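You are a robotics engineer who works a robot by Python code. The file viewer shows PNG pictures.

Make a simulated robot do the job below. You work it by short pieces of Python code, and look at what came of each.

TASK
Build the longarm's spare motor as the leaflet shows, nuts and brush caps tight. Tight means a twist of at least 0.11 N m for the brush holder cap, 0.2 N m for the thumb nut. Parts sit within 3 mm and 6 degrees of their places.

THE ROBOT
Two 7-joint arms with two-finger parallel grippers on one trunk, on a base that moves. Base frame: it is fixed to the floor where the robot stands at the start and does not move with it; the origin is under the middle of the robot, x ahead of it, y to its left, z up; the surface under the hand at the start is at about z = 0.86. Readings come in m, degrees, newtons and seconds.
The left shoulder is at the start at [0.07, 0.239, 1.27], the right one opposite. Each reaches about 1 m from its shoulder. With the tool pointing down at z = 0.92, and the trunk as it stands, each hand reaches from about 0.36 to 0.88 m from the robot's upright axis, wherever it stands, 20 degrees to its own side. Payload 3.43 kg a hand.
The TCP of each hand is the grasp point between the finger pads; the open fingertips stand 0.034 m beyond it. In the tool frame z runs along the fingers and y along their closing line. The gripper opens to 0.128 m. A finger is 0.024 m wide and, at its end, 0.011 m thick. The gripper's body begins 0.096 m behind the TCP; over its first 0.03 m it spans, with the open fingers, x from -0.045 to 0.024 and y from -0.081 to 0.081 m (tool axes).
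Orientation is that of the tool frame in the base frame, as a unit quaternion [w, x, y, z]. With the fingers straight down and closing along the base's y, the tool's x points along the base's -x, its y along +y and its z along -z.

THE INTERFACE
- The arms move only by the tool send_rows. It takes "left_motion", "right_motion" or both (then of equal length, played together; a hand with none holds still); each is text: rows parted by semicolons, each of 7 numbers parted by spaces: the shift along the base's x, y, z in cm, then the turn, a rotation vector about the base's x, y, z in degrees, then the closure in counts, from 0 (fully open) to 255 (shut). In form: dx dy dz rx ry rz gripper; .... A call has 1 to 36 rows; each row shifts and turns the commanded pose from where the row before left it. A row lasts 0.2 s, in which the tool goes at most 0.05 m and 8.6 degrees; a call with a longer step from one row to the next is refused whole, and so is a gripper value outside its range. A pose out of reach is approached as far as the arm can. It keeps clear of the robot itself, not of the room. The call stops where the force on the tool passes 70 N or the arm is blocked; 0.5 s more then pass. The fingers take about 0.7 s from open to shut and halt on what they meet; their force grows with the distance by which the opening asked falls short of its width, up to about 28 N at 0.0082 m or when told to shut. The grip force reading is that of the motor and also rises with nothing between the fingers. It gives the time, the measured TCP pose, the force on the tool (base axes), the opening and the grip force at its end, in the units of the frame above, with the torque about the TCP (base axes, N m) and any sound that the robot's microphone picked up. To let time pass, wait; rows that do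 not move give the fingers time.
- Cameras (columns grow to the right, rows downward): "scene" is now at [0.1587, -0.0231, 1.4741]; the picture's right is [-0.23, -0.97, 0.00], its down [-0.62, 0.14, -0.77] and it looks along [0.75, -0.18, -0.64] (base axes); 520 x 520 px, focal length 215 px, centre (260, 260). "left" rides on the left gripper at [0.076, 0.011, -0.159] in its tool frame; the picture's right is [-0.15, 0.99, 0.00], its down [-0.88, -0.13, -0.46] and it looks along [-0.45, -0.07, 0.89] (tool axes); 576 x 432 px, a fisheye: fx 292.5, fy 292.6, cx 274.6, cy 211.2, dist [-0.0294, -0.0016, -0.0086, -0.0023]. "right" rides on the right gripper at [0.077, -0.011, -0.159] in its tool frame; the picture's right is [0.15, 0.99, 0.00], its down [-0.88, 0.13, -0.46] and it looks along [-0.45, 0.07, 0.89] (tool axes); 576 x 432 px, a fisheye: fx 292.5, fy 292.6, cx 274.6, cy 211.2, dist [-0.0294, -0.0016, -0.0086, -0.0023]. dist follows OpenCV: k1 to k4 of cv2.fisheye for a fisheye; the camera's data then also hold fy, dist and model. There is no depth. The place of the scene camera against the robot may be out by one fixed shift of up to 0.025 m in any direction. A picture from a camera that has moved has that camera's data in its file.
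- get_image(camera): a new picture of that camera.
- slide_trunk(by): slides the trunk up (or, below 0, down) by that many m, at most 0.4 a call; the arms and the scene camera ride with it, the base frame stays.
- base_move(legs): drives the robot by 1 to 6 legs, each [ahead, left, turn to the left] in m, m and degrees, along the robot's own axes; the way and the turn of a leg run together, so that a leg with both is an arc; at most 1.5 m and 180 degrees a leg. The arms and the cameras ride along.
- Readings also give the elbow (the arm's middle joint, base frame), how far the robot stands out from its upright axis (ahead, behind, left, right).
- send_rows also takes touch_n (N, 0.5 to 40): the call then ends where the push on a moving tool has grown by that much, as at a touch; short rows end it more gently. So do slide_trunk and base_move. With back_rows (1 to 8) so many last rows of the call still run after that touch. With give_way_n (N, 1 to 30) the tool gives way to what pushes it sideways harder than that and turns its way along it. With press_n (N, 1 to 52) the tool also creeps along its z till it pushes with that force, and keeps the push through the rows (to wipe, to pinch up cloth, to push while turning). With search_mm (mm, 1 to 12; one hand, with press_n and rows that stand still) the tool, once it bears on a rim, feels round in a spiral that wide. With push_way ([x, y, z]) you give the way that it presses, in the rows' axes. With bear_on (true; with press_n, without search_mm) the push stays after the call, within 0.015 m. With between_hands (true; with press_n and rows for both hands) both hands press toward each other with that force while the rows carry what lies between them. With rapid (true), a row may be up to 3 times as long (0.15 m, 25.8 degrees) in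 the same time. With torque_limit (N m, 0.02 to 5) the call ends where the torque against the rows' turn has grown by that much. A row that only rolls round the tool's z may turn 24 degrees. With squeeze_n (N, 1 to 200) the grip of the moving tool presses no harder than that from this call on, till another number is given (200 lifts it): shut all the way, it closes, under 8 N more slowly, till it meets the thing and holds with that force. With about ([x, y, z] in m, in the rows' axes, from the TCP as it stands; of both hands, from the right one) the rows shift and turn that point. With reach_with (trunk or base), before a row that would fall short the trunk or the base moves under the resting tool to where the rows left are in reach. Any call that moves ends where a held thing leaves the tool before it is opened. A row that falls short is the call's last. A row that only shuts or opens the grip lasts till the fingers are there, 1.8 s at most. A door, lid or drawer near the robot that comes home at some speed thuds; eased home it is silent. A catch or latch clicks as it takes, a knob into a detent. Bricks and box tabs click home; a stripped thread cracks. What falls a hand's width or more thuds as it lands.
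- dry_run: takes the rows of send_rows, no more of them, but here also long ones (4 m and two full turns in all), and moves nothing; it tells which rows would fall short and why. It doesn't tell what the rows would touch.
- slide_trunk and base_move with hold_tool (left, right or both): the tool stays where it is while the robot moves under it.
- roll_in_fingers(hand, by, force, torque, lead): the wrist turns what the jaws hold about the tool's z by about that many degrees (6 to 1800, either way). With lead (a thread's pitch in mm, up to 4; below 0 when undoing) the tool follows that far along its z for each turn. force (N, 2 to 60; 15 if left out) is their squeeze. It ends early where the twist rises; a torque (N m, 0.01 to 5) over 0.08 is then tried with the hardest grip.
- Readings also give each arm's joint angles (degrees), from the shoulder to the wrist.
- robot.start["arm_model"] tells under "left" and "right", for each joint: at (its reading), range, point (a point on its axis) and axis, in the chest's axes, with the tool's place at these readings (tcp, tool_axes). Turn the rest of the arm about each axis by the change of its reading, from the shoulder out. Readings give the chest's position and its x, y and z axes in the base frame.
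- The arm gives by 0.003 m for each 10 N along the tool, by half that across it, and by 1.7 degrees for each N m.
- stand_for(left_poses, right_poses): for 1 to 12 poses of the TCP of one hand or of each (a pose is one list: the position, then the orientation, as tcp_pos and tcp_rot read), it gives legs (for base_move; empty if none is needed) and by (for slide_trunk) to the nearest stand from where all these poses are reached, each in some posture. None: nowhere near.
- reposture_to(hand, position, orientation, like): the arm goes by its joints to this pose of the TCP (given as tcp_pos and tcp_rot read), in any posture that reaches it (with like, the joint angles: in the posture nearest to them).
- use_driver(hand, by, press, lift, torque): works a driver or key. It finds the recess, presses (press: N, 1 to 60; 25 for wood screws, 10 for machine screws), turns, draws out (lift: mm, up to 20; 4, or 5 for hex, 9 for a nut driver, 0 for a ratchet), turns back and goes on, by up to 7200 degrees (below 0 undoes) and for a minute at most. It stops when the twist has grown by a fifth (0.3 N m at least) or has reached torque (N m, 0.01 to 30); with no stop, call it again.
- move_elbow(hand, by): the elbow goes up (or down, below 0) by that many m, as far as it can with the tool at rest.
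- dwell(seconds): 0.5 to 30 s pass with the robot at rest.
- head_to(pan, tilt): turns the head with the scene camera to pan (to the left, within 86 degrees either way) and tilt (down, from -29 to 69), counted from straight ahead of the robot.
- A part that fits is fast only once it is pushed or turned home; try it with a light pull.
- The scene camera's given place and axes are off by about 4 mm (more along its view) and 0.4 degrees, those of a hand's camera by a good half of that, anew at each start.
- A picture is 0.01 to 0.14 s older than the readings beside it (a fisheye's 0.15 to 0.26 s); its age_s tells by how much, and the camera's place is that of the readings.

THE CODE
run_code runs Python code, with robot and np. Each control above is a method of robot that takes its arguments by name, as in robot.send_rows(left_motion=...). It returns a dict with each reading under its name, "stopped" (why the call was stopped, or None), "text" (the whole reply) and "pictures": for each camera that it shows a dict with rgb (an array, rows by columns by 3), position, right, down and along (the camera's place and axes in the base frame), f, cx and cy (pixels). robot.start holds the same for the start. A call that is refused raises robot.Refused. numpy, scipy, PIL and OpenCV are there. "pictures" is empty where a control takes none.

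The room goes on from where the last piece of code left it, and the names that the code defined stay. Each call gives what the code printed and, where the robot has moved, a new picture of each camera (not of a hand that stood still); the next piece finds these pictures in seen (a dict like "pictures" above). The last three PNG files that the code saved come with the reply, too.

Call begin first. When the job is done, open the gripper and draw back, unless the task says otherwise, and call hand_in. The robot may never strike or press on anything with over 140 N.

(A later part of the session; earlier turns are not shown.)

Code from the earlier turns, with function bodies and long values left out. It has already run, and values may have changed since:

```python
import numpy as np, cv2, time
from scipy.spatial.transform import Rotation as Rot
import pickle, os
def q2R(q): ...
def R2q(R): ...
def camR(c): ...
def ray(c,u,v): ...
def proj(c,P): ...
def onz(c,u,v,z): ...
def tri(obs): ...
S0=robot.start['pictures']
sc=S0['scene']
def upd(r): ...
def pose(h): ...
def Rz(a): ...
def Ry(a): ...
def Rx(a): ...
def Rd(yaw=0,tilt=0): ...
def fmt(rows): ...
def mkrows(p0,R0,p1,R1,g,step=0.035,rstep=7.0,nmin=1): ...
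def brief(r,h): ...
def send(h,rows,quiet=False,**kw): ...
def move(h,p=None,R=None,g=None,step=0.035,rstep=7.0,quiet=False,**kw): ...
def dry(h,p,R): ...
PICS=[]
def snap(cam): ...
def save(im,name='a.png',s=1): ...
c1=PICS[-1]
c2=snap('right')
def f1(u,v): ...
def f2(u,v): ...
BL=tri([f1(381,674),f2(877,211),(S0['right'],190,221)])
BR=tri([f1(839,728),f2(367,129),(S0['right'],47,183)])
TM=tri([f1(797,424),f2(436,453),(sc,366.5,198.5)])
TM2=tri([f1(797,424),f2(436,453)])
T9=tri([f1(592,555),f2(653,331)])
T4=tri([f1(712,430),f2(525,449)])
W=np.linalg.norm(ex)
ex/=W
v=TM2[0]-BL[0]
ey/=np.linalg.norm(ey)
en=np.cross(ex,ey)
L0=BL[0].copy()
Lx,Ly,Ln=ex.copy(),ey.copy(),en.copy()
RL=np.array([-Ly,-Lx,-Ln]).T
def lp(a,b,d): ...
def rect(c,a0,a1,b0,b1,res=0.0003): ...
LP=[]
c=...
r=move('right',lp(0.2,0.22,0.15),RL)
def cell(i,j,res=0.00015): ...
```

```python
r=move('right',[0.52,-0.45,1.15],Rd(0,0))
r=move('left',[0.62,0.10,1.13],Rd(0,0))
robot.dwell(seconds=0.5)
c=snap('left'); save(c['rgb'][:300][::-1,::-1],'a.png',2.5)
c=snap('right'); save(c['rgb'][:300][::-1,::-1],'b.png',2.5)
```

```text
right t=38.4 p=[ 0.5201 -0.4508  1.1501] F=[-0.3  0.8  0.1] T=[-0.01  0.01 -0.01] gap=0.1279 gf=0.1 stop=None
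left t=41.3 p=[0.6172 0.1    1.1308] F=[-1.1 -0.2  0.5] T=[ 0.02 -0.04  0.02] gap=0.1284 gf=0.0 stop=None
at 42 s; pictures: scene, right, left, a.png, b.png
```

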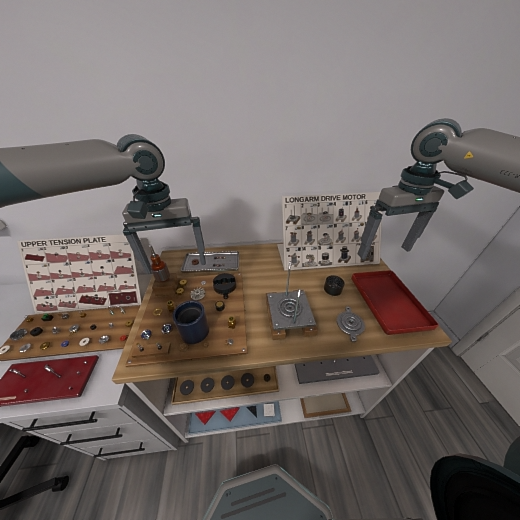

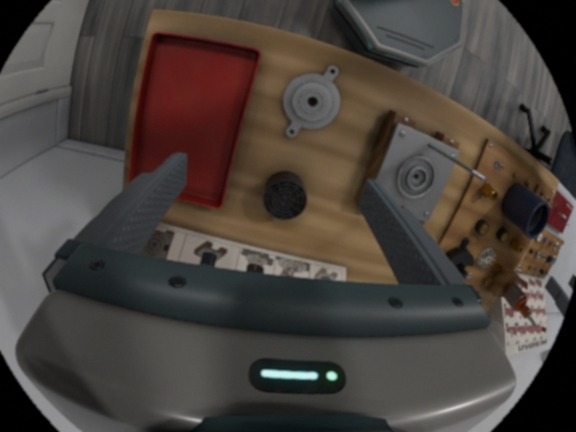

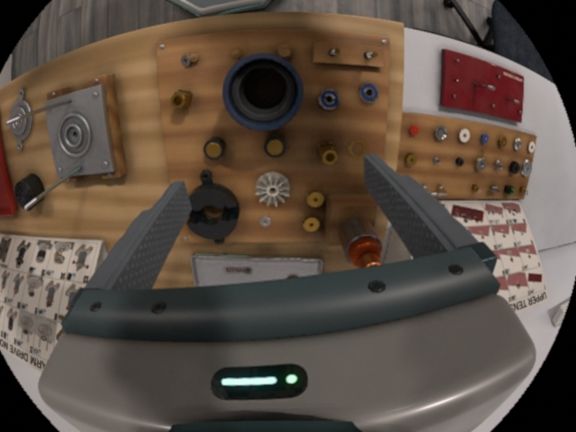

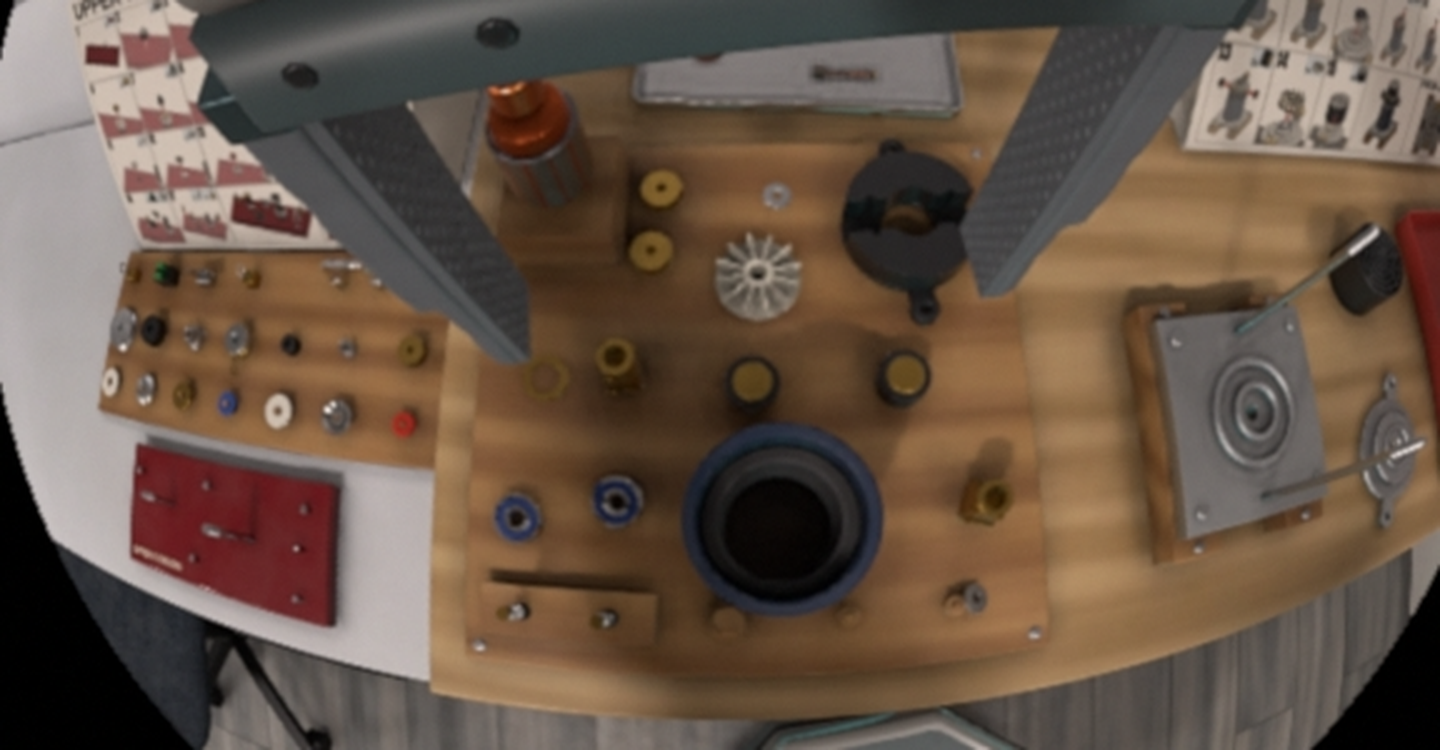

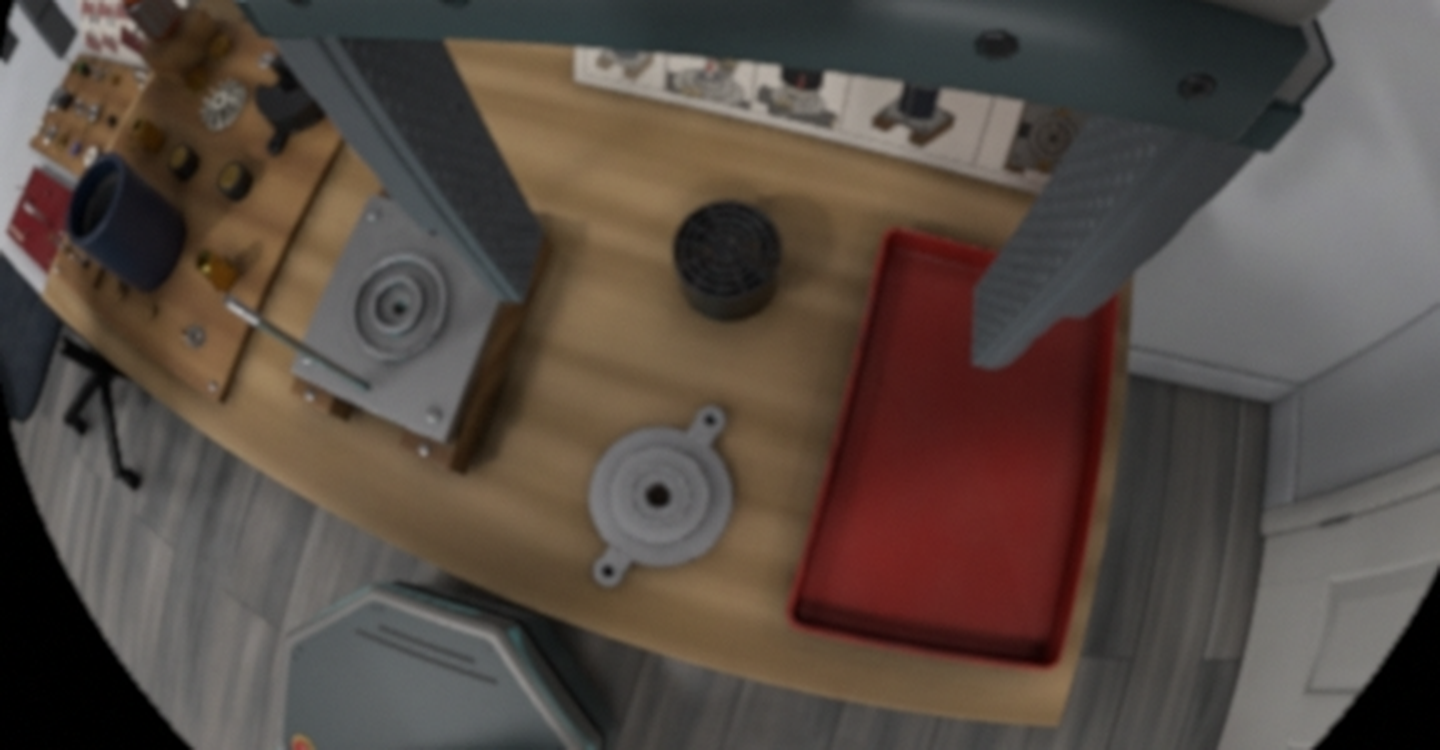

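```python
def rel(c,p,R):
    return R.T@(c['position']-p), Rot.from_matrix(R.T@camR(c)).as_rotvec(degrees=True)
for i in range(4):
    r=upd(robot.dwell(seconds=0.5))
    for h in ('left','right'):
        c=snap(h); print(h,r[h+'_tcp_pos'],r[h+'_tcp_rot'],c['position'],c['along'],*rel(c,*pose(h)))
print(r['text'])
print(robot.get_image(camera='left')['taken'])
```

```text
left [0.6171, 0.0999, 1.131] [0.0, -0.001, 1.0, 0.0] [0.5423 0.1117 1.29  ] [ 0.4499 -0.0666 -0.8906] [ 0.0748  0.0119 -0.159 ] [-19.9829 -23.2163  96.476 ]
right [0.5203, -0.4513, 1.1498] [-0.001, -0.003, 1.0, 0.004] [ 0.4434 -0.466   1.3084] [ 0.4486  0.0764 -0.8904] [ 0.0773 -0.013  -0.1586] [-22.3298 -19.283   79.9319]
left [0.6171, 0.0999, 1.1309] [0.0, -0.001, 1.0, 0.0] [0.5423 0.1117 1.29  ] [ 0.4499 -0.0666 -0.8906] [ 0.0748  0.0119 -0.1591] [-19.9816 -23.2137  96.4792]
right [0.5202, -0.4513, 1.1498] [-0.001, -0.003, 1.0, 0.004] [ 0.4434 -0.466   1.3084] [ 0.4487  0.0764 -0.8904] [ 0.0772 -0.013  -0.1586] [-22.3337 -19.287   79.9314]
left [0.6171, 0.0999, 1.1309] [0.0, -0.001, 1.0, 0.0] [0.5423 0.1117 1.29  ] [ 0.4499 -0.0666 -0.8906] [ 0.0748  0.0119 -0.1591] [-19.9816 -23.2137  96.4792]
right [0.5202, -0.4513, 1.1498] [-0.002, -0.003, 1.0, 0.004] [ 0.4434 -0.466   1.3084] [ 0.4487  0.0764 -0.8904] [ 0.0775 -0.013  -0.1584] [-22.4151 -19.3813  79.9186]
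left [0.6171, 0.0999, 1.1309] [0.0, -0.001, 1.0, 0.0] [0.5423 0.1117 1.29  ] [ 0.4499 -0.0666 -0.8906] [ 0.0748  0.0119 -0.1591] [-19.9816 -23.2137  96.4792]
right [0.5202, -0.4513, 1.1498] [-0.002, -0.003, 1.0, 0.004] [ 0.4434 -0.466   1.3084] [ 0.4487  0.0763 -0.8904] [ 0.0775 -0.013  -0.1584] [-22.4108 -19.3815  79.9197]
time: 43.8
left_tcp_pos: [0.6171, 0.0999, 1.1309]
left_tcp_rot: [0.0, -0.001, 1.0, 0.0]
left_force: [-0.2, 0.1, -0.2]
left_mean force: [-0.08, 0.19, -0.37]
left_torque: [0.03, -0.02, 0.01]
left_finger_gap: 0.1284
left_grasp_force: 0.0
left_joint angles: [104.1, 26.6, -95.7, 95.1, 102.5, -89.4, 68.0]
left_elbow: [0.4582, 0.3997, 1.3633]
right_tcp_pos: [0.5202, -0.4513, 1.1498]
right_tcp_rot: [-0.002, -0.003, 1.0, 0.004]
right_force: [1.1, -0.3, 0.4]
right_mean force: [-0.05, -0.32, 0.51]
right_torque: [0.0, 0.0, 0.02]
right_finger_gap: 0.1279
right_grasp_force: 0.1
right_joint angles: [110.5, 70.3, -97.4, 108.1, -79.5, 99.0, -142.2]
right_elbow: [0.2338, -0.6333, 1.3295]
trunk travel left (down, up): [-0.75, 0.19]
robot x, y, heading: [0.0009, 0.0018, 0.1]
stands out: [0.669, 0.299, 0.472, 0.709]
chest position: [0.0058, -0.0017, 1.2695]
chest axes: [[1.0, 0.0, -0.004], [0.0, 1.0, 0.0013], [0.004, -0.0013, 1.0]]
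head pan, tilt: [-13.1, 39.3]
at 44 s; pictures: scene
```

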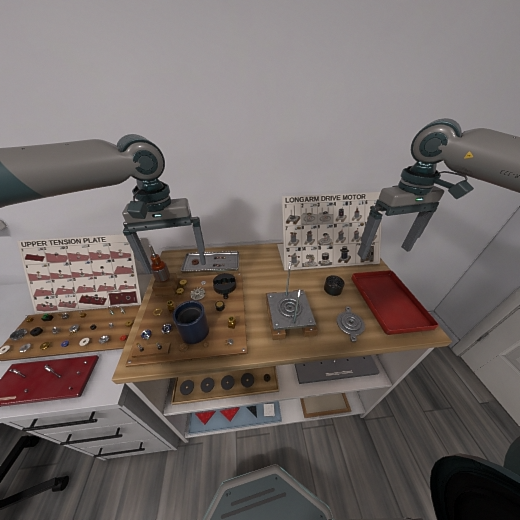

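```python
def look(h,p,R,**kw):
    r=move(h,p,R,quiet=True,**kw)
    if r['stopped']: raise RuntimeError('stopped')
    upd(robot.dwell(seconds=0.6))
    e=np.linalg.norm(pose(h)[0]-p)
    if e>0.01: print('off by',e)
    return snap(h)
r=move('right',[0.45,-0.55,1.2],Rd(0,0))
VL=[]
for p,yaw,tx,ty in [((0.62,0.20,1.12),0,0,0),((0.72,0.18,1.12),0,0,0),((0.74,0.05,1.12),0,0,0),((0.62,0.03,1.12),0,0,0),((0.55,0.12,1.12),0,0,0),
   ((0.60,0.10,1.12),40,0,0),((0.62,0.15,1.12),80,0,0),((0.62,0.08,1.12),-40,0,0),((0.62,0.04,1.12),-80,0,0),
   ((0.55,0.10,1.12),0,0,25),((0.72,0.10,1.12),0,0,-20),((0.62,0.20,1.13),0,-25,0),((0.62,0.00,1.13),0,25,0),
   ((0.60,-0.10,1.12),0,0,0),((0.60,-0.20,1.12),0,0,0),((0.56,-0.22,1.12),-45,0,0),((0.55,-0.25,1.12),-90,0,0),((0.52,-0.15,1.13),-20,-15,15)]:
    VL.append(look('left',np.array(p),Rx(tx)@Rd(yaw,ty)))
for c in VL: print(*rel(c,*c['tcp']))
save(VL[1]['rgb'][:300][::-1,::-1],'a.png',2.5);save(VL[9]['rgb'][:300][::-1,::-1],'b.png',2.5);save(VL[14]['rgb'][:300][::-1,::-1],'c.png',2.5)
```

```text
right t=45.3 p=[ 0.4515 -0.5511  1.1995] F=[ 0.6 -0.2 -0.2] T=[-0.01  0.05 -0.01] gap=0.1279 gf=0.0 stop=None
[ 0.0762  0.0113 -0.1585] [-19.865  -23.1633  96.3655]
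[ 0.0765  0.0117 -0.1592] [-20.1926 -23.2224  96.4469]
[ 0.0754  0.011  -0.1617] [-19.9566 -23.2676  96.4086]
[ 0.0746  0.0108 -0.16  ] [-20.1605 -23.1635  96.27  ]
[ 0.0769  0.0127 -0.1601] [-20.2161 -23.1662  96.2462]
[ 0.0767  0.0122 -0.1586] [-20.0704 -23.1142  96.3587]
[ 0.076   0.0114 -0.1604] [-20.1018 -23.1239  96.3242]
[ 0.0758  0.0108 -0.1595] [-20.0654 -23.2566  96.6042]
[ 0.0767  0.012  -0.1583] [-19.992  -23.0639  96.3625]
[ 0.0759  0.0099 -0.1597] [-19.9955 -23.0786  96.3034]
[ 0.0756  0.0106 -0.159 ] [-20.1025 -23.1979  96.3944]
[ 0.0762  0.0123 -0.1597] [-19.8416 -23.1938  96.4501]
[ 0.0754  0.0116 -0.1602] [-19.9029 -23.1308  96.3923]
[ 0.0755  0.0128 -0.1587] [-20.1197 -23.2314  96.3788]
[ 0.0757  0.0118 -0.1604] [-19.9272 -23.2149  96.4008]
[ 0.0768  0.0118 -0.1588] [-20.1158 -23.4246  96.3101]
[ 0.0771  0.0125 -0.1594] [-20.1045 -23.3018  96.432 ]
[ 0.0766  0.0104 -0.1578] [-20.1523 -23.1173  96.2991]
at 93 s; pictures: scene, right, left, a.png, b.png, c.png
```

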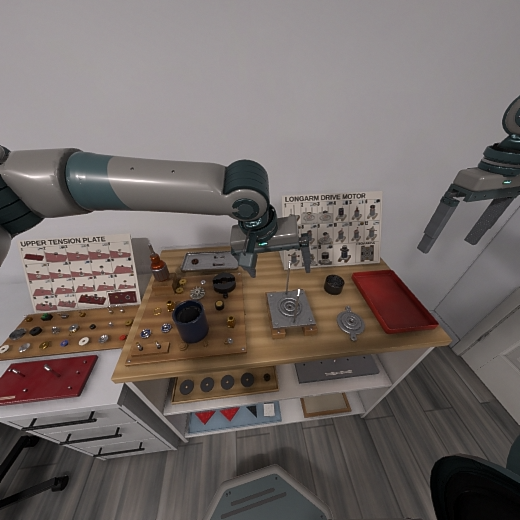

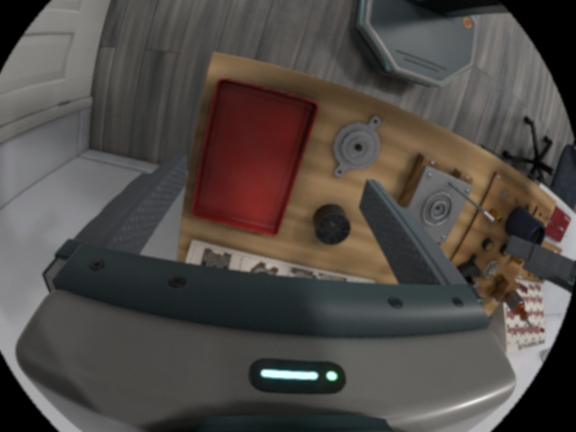

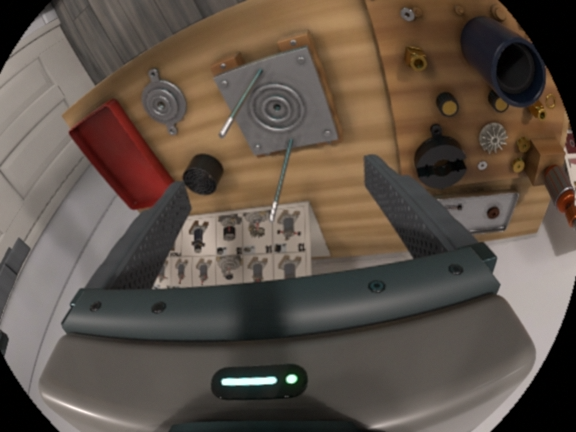

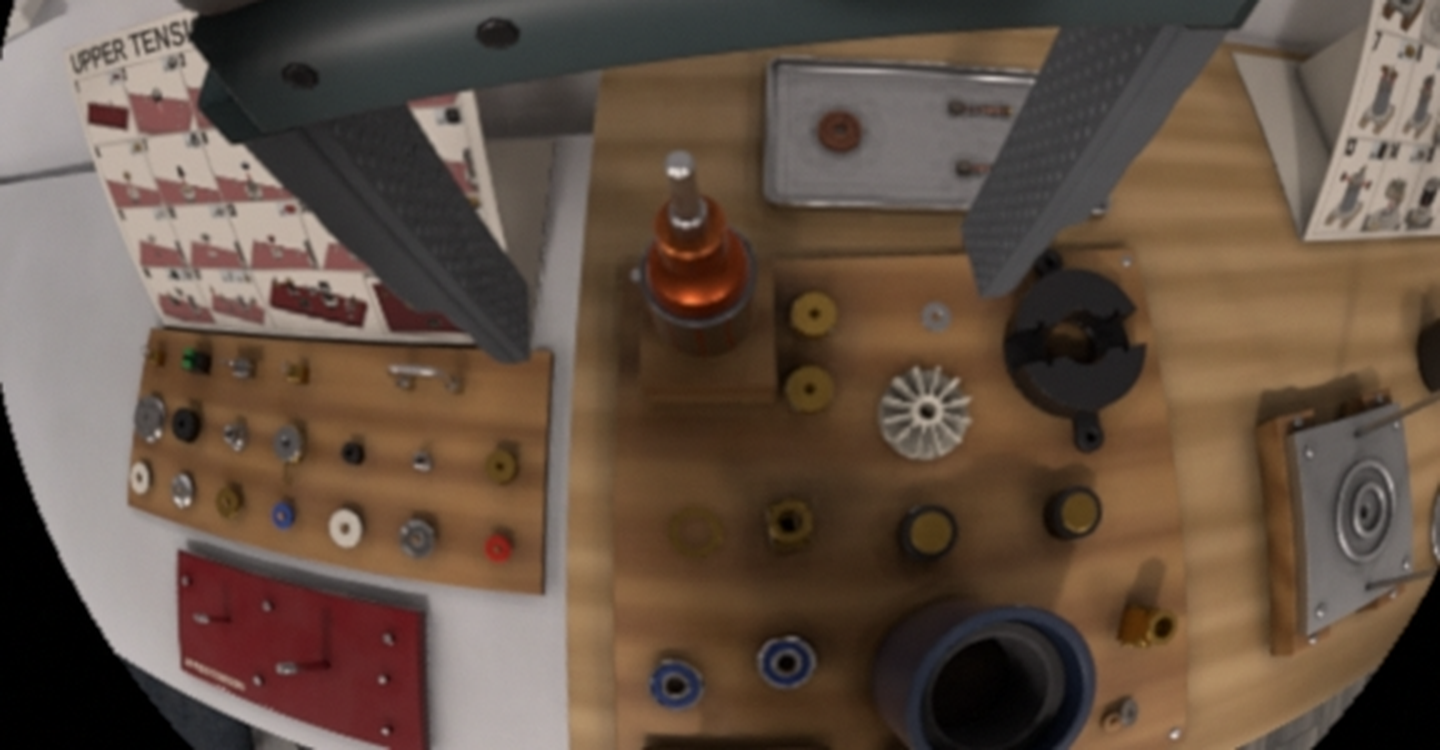

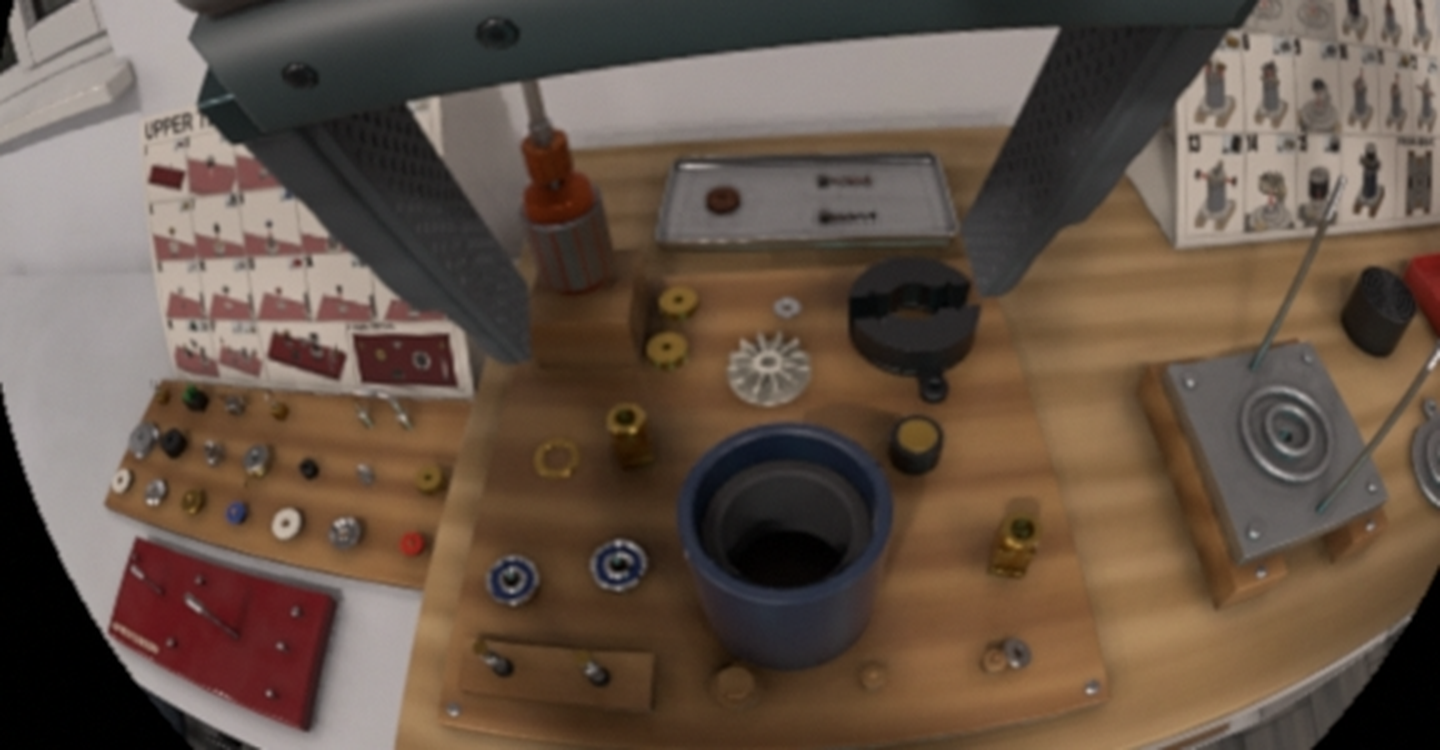

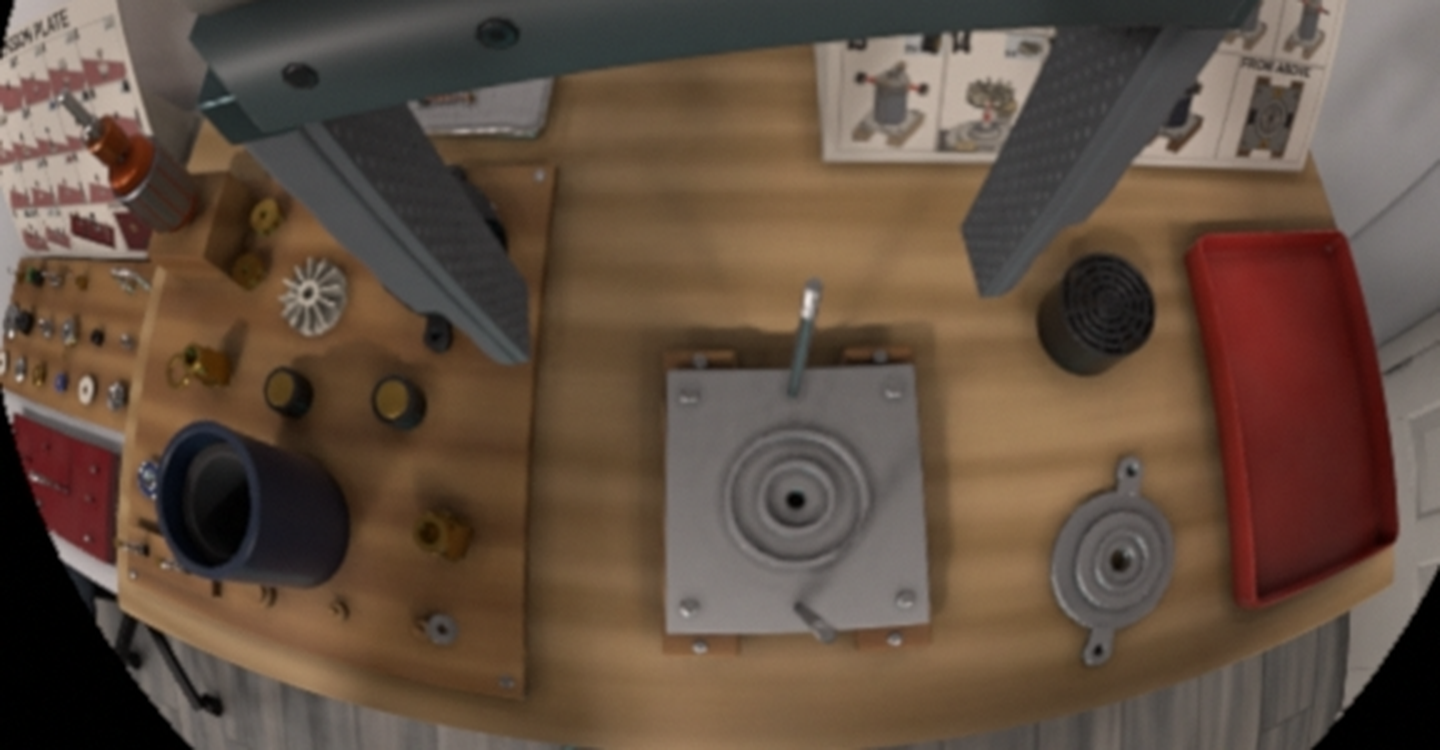

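```python
r=move('left',[0.55,0.0,1.18],Rd(0,0))
r=move('left',[0.50,0.40,1.22],Rd(0,0))
VR=[]
for p,yaw,tx,ty in [((0.56,-0.42,1.12),0,0,0),((0.64,-0.35,1.12),0,0,0),((0.60,-0.22,1.12),0,0,0),((0.53,-0.30,1.12),40,0,0),((0.55,-0.20,1.12),85,0,0),
   ((0.56,-0.28,1.12),-40,0,0),((0.50,-0.25,1.12),0,0,25),((0.66,-0.20,1.12),0,0,-20),((0.60,-0.10,1.13),0,-25,0),((0.60,-0.30,1.13),0,25,0),
   ((0.62,-0.05,1.12),0,0,0),((0.72,0.03,1.12),0,0,0),((0.62,0.10,1.12),0,0,0),((0.60,0.10,1.12),45,0,0),((0.62,0.14,1.12),90,0,0),((0.62,0.05,1.12),-30,0,0),((0.55,0.05,1.12),10,15,20)]:
    VR.append(look('right',np.array(p),Rx(tx)@Rd(yaw,ty)))
r=move('right',[0.5,-0.4,1.18],Rd(0,0))
pickle.dump(PICS,open('pics.pkl','wb'))
```

```text
left t=94.4 p=[ 0.5504 -0.0007  1.1809] F=[-0.7 -0.1  0.1] T=[0.04 0.   0.  ] gap=0.1284 gf=0.1 stop=None
left t=97.4 p=[0.501  0.4012 1.2204] F=[ 0.4 -0.6 -0.4] T=[0.01 0.02 0.  ] gap=0.1284 gf=0.1 stop=None
   ! right hand out of reach, approached as far as the arm can: row 3 (row 3: joint 7 at its end (1 is at the shoulder); short by 0.004 m and 2.0 degrees)
off by 0.062714751055872
   ! right hand out of reach, approached as far as the arm can: row 5 (row 5: joint 7 at its end (1 is at the shoulder); short by 0.006 m and 6.0 degrees)
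off by 0.022229934772733807
right t=146.1 p=[ 0.501  -0.4002  1.1792] F=[-0.5  0.   0.5] T=[-0.03 -0.03  0.02] gap=0.1279 gf=0.1 stop=None
at 146 s; pictures: scene, right, left
```

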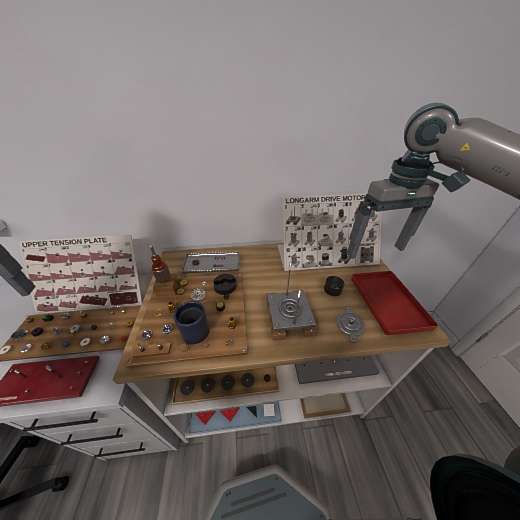

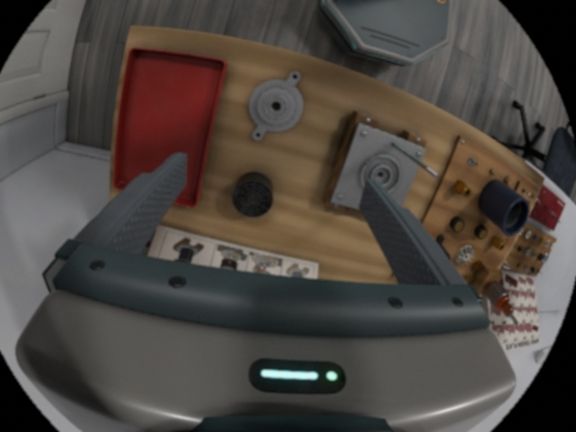

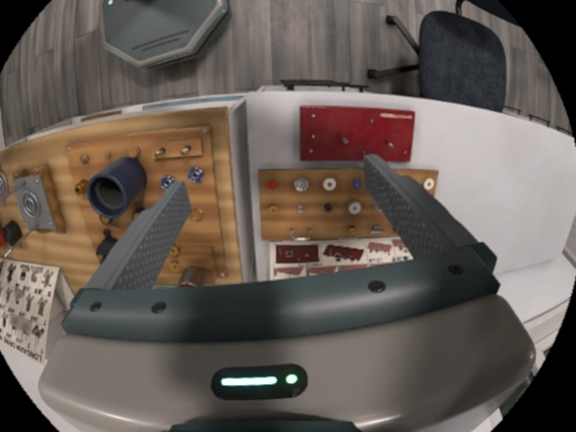

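```python
from scipy.optimize import least_squares
def gmask(h):
    m=np.full((432,576),255,np.uint8)
    if h=='left': poly=[(0,330),(55,300),(100,250),(145,205),(172,176),(192,178),(197,210),(160,282),(300,277),(405,262),(358,190),(358,150),(385,150),(430,190),(470,235),(500,245),(576,300),(576,432),(0,432)]
    else: poly=[(0,290),(55,235),(100,205),(135,170),(172,147),(192,150),(193,188),(147,250),(280,272),(395,277),(355,210),(360,175),(380,175),(425,210),(470,280),(576,330),(576,432),(0,432)]
    cv2.fillPoly(m,[np.array(poly)],0)
    yy,xx=np.mgrid[:432,:576]; m[np.hypot(xx-274.6,yy-211.2)>275]=0
    m[:3]=0;m[:,:3]=0;m[:,-3:]=0
    return m
GM={h:gmask(h) for h in ('left','right')}
def ortho(c,z,x0,x1,y0,y1,res,mask=False,interp=cv2.INTER_CUBIC):
    # rows: x from x1 down to x0; columns: y from y1 down to y0  (as seen by the robot from above)
    X,Y=np.meshgrid(np.arange(x1,x0,-res),np.arange(y1,y0,-res),indexing='ij')
    P=np.stack([X,Y,np.full_like(X,z)],-1); uv=proj(c,P).astype(np.float32)
    im=cv2.remap(c['rgb'],uv[...,0],uv[...,1],interp)
    if mask: return im,cv2.remap(GM[c['cam']],uv[...,0],uv[...,1],cv2.INTER_NEAREST)
    return im
sift=cv2.SIFT_create(contrastThreshold=0.015)
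def feats(c):
    res=0.0008;im,m=ortho(c,0.88,0.35,0.95,-0.7,0.7,res,True)
    m=cv2.erode(m,np.ones((15,15),np.uint8))
    kp,de=sift.detectAndCompute(cv2.cvtColor(im,cv2.COLOR_RGB2GRAY),m)
    k=[i for i,x in enumerate(kp) if x.size<22]
    pts=np.array([kp[i].pt for i in k])-0.25; de=de[k]
    P=np.stack([0.95-pts[:,1]*res,0.7-pts[:,0]*res,np.full(len(pts),0.88)],-1)
    return proj(c,P),de,P
V=VL+VR
F=[feats(c) for c in V]; print([len(f[0]) for f in F])
bf=cv2.BFMatcher()
M=[]
for i in range(len(V)):
    for j in range(i+1,len(V)):
        for m,n in bf.knnMatch(F[i][1],F[j][1],k=2):
            if m.distance<0.7*n.distance and np.linalg.norm(F[i][2][m.queryIdx]-F[j][2][m.trainIdx])<0.03:
                M.append((i,j,*F[i][0][m.queryIdx],*F[j][0][m.trainIdx]))
M=np.unique(np.array(M),axis=0); print(len(M))
I=M[:,0].astype(int);J=M[:,1].astype(int)
CR=np.array([camR(c) for c in V]); CP=np.array([c['position'] for c in V]); HI=np.array([0 if c['cam']=='left' else 1 for c in V])
c0=dict(V[0]); c0.update(right=np.array([1.,0,0]),down=np.array([0,1.,0]),along=np.array([0,0,1.]))
dI=ray(c0,M[:,2],M[:,3]); dJ=ray(c0,M[:,4],M[:,5])
def corr(x):
    x=x.reshape(2,6); dR=Rot.from_rotvec(x[:,3:]).as_matrix()
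    return CP+np.einsum('nij,nj->ni',CR,x[HI,:3]), CR@dR[HI]
def epi(P,R):
    a=np.einsum('nij,nj->ni',R[I],dI); b=np.einsum('nij,nj->ni',R[J],dJ); t=P[J]-P[I]
    na=np.cross(t,a); nb=np.cross(t,b)
    return 292.5*np.sum(na*b,1)/np.sqrt(np.sum(na**2,1)+np.sum(nb**2,1))
print(np.median(np.abs(epi(*corr(np.zeros(12))))))
s=least_squares(lambda x:epi(*corr(x)),np.zeros(12),loss='cauchy',f_scale=0.3,x_scale=0.001)
print(np.median(np.abs(s.fun))); x=s.x.reshape(2,6); print(x[:,:3]*1000,np.degrees(x[:,3:]))
HE=s.x.copy()
# free every view a little to see whether the camera data carry noise
def res2(y):
    P,R=corr(HE); y=y.reshape(-1,6)
    return np.r_[epi(P+y[:,:3],R@Rot.from_rotvec(y[:,3:]).as_matrix()),y[:,:3].ravel()/0.001*0.3,y[:,3:].ravel()/0.002*0.3]
s2=least_squares(res2,np.zeros(6*len(V)),loss='soft_l1',f_scale=0.3,x_scale=0.001,max_nfev=15)
print(np.median(np.abs(s2.fun[:len(M)]))); y=s2.x.reshape(-1,6); print(y[:,:3].std(0)*1000,np.degrees(y[:,3:].std(0)))
```

```text
[820, 845, 911, 924, 940, 600, 611, 694, 458, 1007, 931, 770, 744, 724, 738, 589, 430, 653, 315, 483, 442, 369, 434, 371, 503, 386, 389, 355, 542, 692, 610, 381, 377, 568, 525]
9016
0.5891612854191624
0.4183547241798298
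[[-0.3358 -0.1771  0.7718]
 [-1.0709  3.4041  1.1839]] [[-0.2796  0.2041 -0.084 ]
 [-0.0412  0.0346  0.116 ]]
0.2172585931578714
[0.9082 1.0706 0.7117] [0.1239 0.0808 0.0497]
at 146 s; pictures: none, as the robot has not moved
```

```python
from scipy.sparse import lil_matrix
P_,R_=corr(HE); y=s2.x.reshape(-1,6); P_=P_+y[:,:3]; R_=R_@Rot.from_rotvec(y[:,3:]).as_matrix()
e=epi(P_,R_); good=np.abs(e)<0.8
par={}
def find(a):
    while par.setdefault(a,a)!=a:
        par[a]=par[par[a]]; a=par[a]
    return a
for m in M[good]:
    a=(int(m[0]),round(m[2],3),round(m[3],3)); b=(int(m[1]),round(m[4],3),round(m[5],3)); par[find(a)]=find(b)
tr={}
for a in list(par): tr.setdefault(find(a),[]).append(a)
def pcam(p):
    k=c0['dist']; r=np.hypot(p[...,0],p[...,1]); th=np.arctan2(r,p[...,2]); t2=th*th
    td=th*(1+k[0]*t2+k[1]*t2**2+k[2]*t2**3+k[3]*t2**4); s=td/np.maximum(r,1e-9)
    return np.stack([274.6+292.5*p[...,0]*s,211.2+292.6*p[...,1]*s],-1)
def rcam(u,v): return ray(c0,u,v)
PT=[];OB=[]
for t in tr.values():
    t=np.array(t)
    for it in range(10):
        if len(set(t[:,0]))<3: break
        vi=t[:,0].astype(int); d=np.einsum('nij,nj->ni',R_[vi],rcam(t[:,1],t[:,2]))
        Ms=np.eye(3)-d[:,:,None]*d[:,None,:]; X=np.linalg.solve(Ms.sum(0),np.einsum('nij,nj->i',Ms,P_[vi]))
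        er=np.linalg.norm(pcam(np.einsum('nji,nj->ni',R_[vi],X-P_[vi]))-t[:,1:],axis=1)
        if er.max()<1.0:
            for q in t: OB.append((len(PT),*q))
            PT.append(X); break
        t=t[er<er.max()]
PT=np.array(PT);OB=np.array(OB); print(len(PT),len(OB),np.bincount(OB[:,1].astype(int)))
oi=OB[:,0].astype(int); ov=OB[:,1].astype(int); nV=len(V)
def unpack(z):
    P,R=corr(z[:12]); y=z[12:12+6*nV].reshape(-1,6)
    return P+y[:,:3],R@Rot.from_rotvec(y[:,3:]).as_matrix(),y,z[12+6*nV:].reshape(-1,3)
def rba(z):
    P,R,y,X=unpack(z)
    e=(pcam(np.einsum('nji,nj->ni',R[ov],X[oi]-P[ov]))-OB[:,2:])/0.25
    he=z[:12].reshape(2,6)
    return np.r_[e.ravel(),(y/np.array([.0008]*3+[.0016]*3)).ravel(),(he/np.array([.002]*3+[.004]*3)).ravel()]
z0=np.r_[HE,s2.x,PT.ravel()]
def gn(fun,z,Sp,its=6):
    from scipy.optimize._numdiff import approx_derivative,group_columns
    from scipy.sparse.linalg import spsolve
    import scipy.sparse as sp
    g=group_columns(Sp)
    for it in range(its):
        f=fun(z); Jm=approx_derivative(fun,z,method='2-point',abs_step=1e-7,sparsity=(Sp,g))
        w=np.ones(len(f)); n=2*len(OB); w[:n]=1/np.sqrt(1+(f[:n]/1.5)**2)
        Jw=sp.diags(w)@Jm; H=(Jw.T@Jw).tocsc(); z=z-spsolve(H,Jw.T@(w*f))
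    return z,H
Sp=lil_matrix((2*len(OB)+6*nV+12,len(z0)))
for k in range(len(OB)):
    Sp[2*k:2*k+2,6*HI[ov[k]]:6*HI[ov[k]]+6]=1; Sp[2*k:2*k+2,12+6*ov[k]:18+6*ov[k]]=1; b=12+6*nV+3*oi[k]; Sp[2*k:2*k+2,b:b+3]=1
for k in range(6*nV): Sp[2*len(OB)+k,12+k]=1
for k in range(12): Sp[2*len(OB)+6*nV+k,k]=1
z,H=gn(rba,z0,Sp.tocsr())
f=rba(z); print('rms px',np.sqrt(np.mean(f[:2*len(OB)]**2))*0.25)
Pb,Rb,yb,Xb=unpack(z); x=z[:12].reshape(2,6); print(x[:,:3]*1000,np.degrees(x[:,3:]))
for i,c in enumerate(V):
    p,R=c['tcp']; print(i,np.round(yb[i,:3]*1000,1),np.round(np.degrees(yb[i,3:]),2),np.round(R.T@(Pb[i]-p)*1000,1),np.round(rel(c,p,R)[0]*1000,1))
h_,e_=np.histogram(Xb[:,2],np.arange(0.85,0.91,0.002)); print(list(zip(np.round(e_,3),h_)))
```

```text
829 4201 [189 188 246 258 159 108  91 121  55 114 173  79 132 160 144 100  62  70  72 103 113  60  76 104  49  43 110  75 165 182 206 102  89 163  40]
rms px 0.28549892748534134
[[-0.2953  1.0414  0.8646]
 [-0.5781  3.259   0.6911]] [[-0.1828  0.177  -0.072 ]
 [-0.0849 -0.0176  0.0774]]
0 [-0.5  0.9 -0.2] [-0.08  0.06  0.06] [  75.4   11.7 -158.1] [  76.2   11.3 -158.5]
1 [ 0.1 -0.1  0.2] [0.01 0.03 0.01] [  75.2   11.2 -159. ] [  76.5   11.7 -159.2]
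2 [ 0.7  0.3 -1.1] [ 0.12 -0.02  0.02] [  73.5   10.8 -160.3] [  75.4   11.  -161.7]
3 [-0.3  1.1  0. ] [ 0.02 -0.03 -0.06] [  73.7   11.4 -159.7] [  74.6   10.8 -160. ]
4 [ 0.7 -0.5 -0.6] [ 0.03 -0.06 -0.08] [  75.    11.8 -159.2] [  76.9   12.7 -160.1]
5 [-0.1  0.1  0.5] [-0.1  -0.01 -0.07] [  75.3   11.9 -158.7] [  76.7   12.2 -158.6]
6 [-0.7 -0.7  0.4] [ 0.1  -0.01 -0.01] [  75.6   11.5 -160.6] [  76.    11.4 -160.4]
7 [-0.4  0.2  0.1] [-0.02  0.09 -0.12] [  75.    10.2 -159.3] [  75.8   10.8 -159.5]
8 [-0.6 -1.   0. ] [-0.03 -0.06  0.1 ] [  74.6   10.8 -158. ] [  76.7   12.  -158.3]
9 [-0.8  0.4  0.9] [-0.01  0.01  0.01] [  75.     9.8 -160.6] [  75.9    9.9 -159.7]
10 [ 0.6 -0.7  1.1] [ 0.03 -0.01  0.04] [  74.2    9.5 -159.9] [  75.6   10.6 -159. ]
11 [-0.4 -0.3 -0.3] [-0.09  0.07 -0.03] [  75.3   11.7 -159. ] [  76.2   12.3 -159.7]
12 [-0.2 -0.2 -0.7] [-0.04  0.06 -0.01] [  74.4   10.6 -159.4] [  75.4   11.6 -160.2]
13 [-0.6 -0.3 -0.3] [ 0.04 -0.02 -0.04] [  74.9   12.  -158.1] [  75.5   12.8 -158.7]
14 [ 0.2 -0.1 -0.1] [ 0.09 -0.04  0.07] [  74.3   11.2 -159.9] [  75.7   11.8 -160.4]
15 [-0.2 -0.1 -0.1] [0.02 0.03 0.06] [  75.6   11.2 -158.4] [  76.8   11.8 -158.8]
16 [-0.5 -0.9 -0.9] [-0.02 -0.03  0.04] [  74.9   11.6 -158.2] [  77.1   12.5 -159.4]
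17 [0.2 0.3 0.7] [-0.11 -0.04 -0.01] [  75.    10.1 -158.2] [  76.6   10.4 -157.8]
18 [ 0.1  0.5 -0.9] [-0.   -0.07 -0.01] [  73.2  -12.1 -160.1] [  76.6  -12.5 -160.1]
19 [-0.2 -0.6 -0.4] [0.01 0.01 0.03] [  73.1  -11.1 -159.2] [  76.2  -10.5 -158.7]
20 [-0.2  0.7  0. ] [ 0.02 -0.01  0.01] [  73.1  -11.1 -159.4] [  76.2  -11.7 -158.5]
21 [-0.1 -0.5 -0.3] [ 0.11 -0.07  0.  ] [  73.1  -10.9 -160.2] [  75.9  -10.4 -159.6]
22 [0.5 0.3 0.2] [ 0.03 -0.08  0.05] [  73.2  -10.8 -159.5] [  77.   -10.5 -158.4]
23 [-0.5 -0.3  0.4] [-0.13 -0.06  0.05] [  73.   -12.8 -159.2] [  76.1  -12.2 -157.9]
24 [ 1.3  0.2 -0.9] [-0.05 -0.06  0.01] [  73.9  -11.4 -160.2] [  77.9  -11.6 -160.7]
25 [ 0.5 -0.6 -0.6] [ 0.    0.06 -0.03] [  74.6  -11.2 -158.5] [  78.5  -10.5 -158.1]
26 [-0.9  0.2  1.5] [-0.05  0.05 -0.  ] [  74.3  -11.4 -159.1] [  76.7  -10.8 -156.8]
27 [-0.8  0.4  0.4] [-0.01 -0.02  0.02] [  74.5  -11.8 -159.8] [  77.   -12.3 -158.7]
28 [ 0.2  2.  -0. ] [ 0.14  0.07 -0.  ] [  72.9  -10.4 -160.4] [  76.3  -12.3 -159.6]
29 [ 0.9  0.9 -0.5] [-0.02 -0.1   0.03] [  73.   -10.7 -158.8] [  77.2  -11.5 -158.5]
30 [0.  0.2 0.4] [ 0.03  0.12 -0.  ] [  73.1  -11.4 -161. ] [  76.4  -11.4 -159.7]
31 [ 0.7 -0.6  0.6] [-0.01  0.1  -0.07] [  74.6  -11.1 -161.6] [  77.9  -10.  -160.1]
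32 [ 1.1 -0.8  1. ] [-0.05  0.05 -0.06] [  74.2  -12.1 -159. ] [  77.2  -10.8 -157.2]
33 [ 0.5  0.  -0.9] [-0.06 -0.05 -0.05] [  73.2  -11.  -159.7] [  76.9  -11.2 -159.7]
34 [-0.2 -0.6  0.6] [0.03 0.08 0.01] [  73.3  -12.4 -160.5] [  76.5  -11.9 -158.9]
[(np.float64(0.85), np.int64(1)), (np.float64(0.852), np.int64(1)), (np.float64(0.854), np.int64(6)), (np.float64(0.856), np.int64(12)), (np.float64(0.858), np.int64(17)), (np.float64(0.86), np.int64(24)), (np.float64(0.862), np.int64(12)), (np.float64(0.864), np.int64(17)), (np.float64(0.866), np.int64(27)), (np.float64(0.868), np.int64(13)), (np.float64(0.87), np.int64(38)), (np.float64(0.872), np.int64(33)), (np.float64(0.874), np.int64(26)), (np.float64(0.876), np.int64(24)), (np.float64(0.878), np.int64(31)), (np.float64(0.88), np.int64(27)), (np.float64(0.882), np.int64(24)), (np.float64(0.884), np.int64(27)), (np.float64(0.886), np.int64(31)), (np.float64(0.888), np.int64(27)), (np.float64(0.89), np.int64(16)), (np.float64(0.892), np.int64(19)), (np.float64(0.894), np.int64(13)), (np.float64(0.896), np.int64(7)), (np.float64(0.898), np.int64(15)), (np.float64(0.9), np.int64(18)), (np.float64(0.902), np.int64(18)), (np.float64(0.904), np.int64(21)), (np.float64(0.906), np.int64(10)), (np.float64(0.908), np.int64(4))]
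at 146 s; pictures: none, as the robot has not moved
```

```python
def setpose(c,P,R):
    if 'raw' not in c: c['raw']=(c['position'].copy(),camR(c))
    c['position']=np.array(P); c['right'],c['down'],c['along']=R[:,0].copy(),R[:,1].copy(),R[:,2].copy()
MT={};HEc={}
for k,h in enumerate(('left','right')):
    ii=[i for i in range(nV) if HI[i]==k]
    t=np.mean([V[i]['tcp'][1].T@(Pb[i]-V[i]['tcp'][0]) for i in ii],0); R=Rot.from_matrix([V[i]['tcp'][1].T@Rb[i] for i in ii]).mean().as_matrix()
    MT[h]=(t,R); HEc[h]=(x[k,:3].copy(),Rot.from_rotvec(x[k,3:]).as_matrix()); print(h,t,R.T)
for i,c in enumerate(V): setpose(c,Pb[i],Rb[i])
def grid(im,x1,y1,res,step=0.05):
    im=np.ascontiguousarray(im)
    for xx in np.arange(np.floor(x1/step)*step,x1-im.shape[0]*res,-step):
        r=int(round((x1-xx)/res)); cv2.line(im,(0,r),(12,r),(0,255,0),1); cv2.putText(im,'%.3f'%xx,(14,r+4),0,0.45,(0,255,0),1)
        for yy in np.arange(np.floor(y1/step)*step,y1-im.shape[1]*res,-step):
            q=int(round((y1-yy)/res)); cv2.drawMarker(im,(q,r),(0,255,0),cv2.MARKER_CROSS,7,1)
    for yy in np.arange(np.floor(y1/step)*step,y1-im.shape[1]*res,-step):
        q=int(round((y1-yy)/res)); cv2.putText(im,'%.3f'%yy,(q-20,14),0,0.45,(0,255,0),1)
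    return im
def mosaic(cs,z,x0,x1,y0,y1,res):
    ims=[];
    for c in cs:
        im,m=ortho(c,z,x0,x1,y0,y1,res,True); im=im.astype(np.float32); im[m==0]=np.nan; ims.append(im)
    return np.nan_to_num(np.nanmedian(ims,0)).astype(np.uint8)
save(grid(ortho(VL[4],0.872,0.44,0.80,-0.12,0.32,0.0004),0.80,0.32,0.0004),'a.png')
save(grid(mosaic(VL[:13],0.872,0.44,0.80,-0.12,0.32,0.0004),0.80,0.32,0.0004),'b.png')
save(grid(ortho(VL[14],0.90,0.40,0.70,-0.5,-0.1,0.0004),0.70,-0.1,0.0004),'c.png')
```

```text
left [ 0.0748  0.011  -0.1591] [[-0.1437  0.9896 -0.0026]
 [-0.8795 -0.1289 -0.4581]
 [-0.4537 -0.0635  0.8889]]
right [ 0.0735 -0.0114 -0.1598] [[ 0.1447  0.9895 -0.0002]
 [-0.88    0.1286 -0.4573]
 [-0.4524  0.0664  0.8893]]
at 146 s; pictures: a.png, b.png, c.png
```

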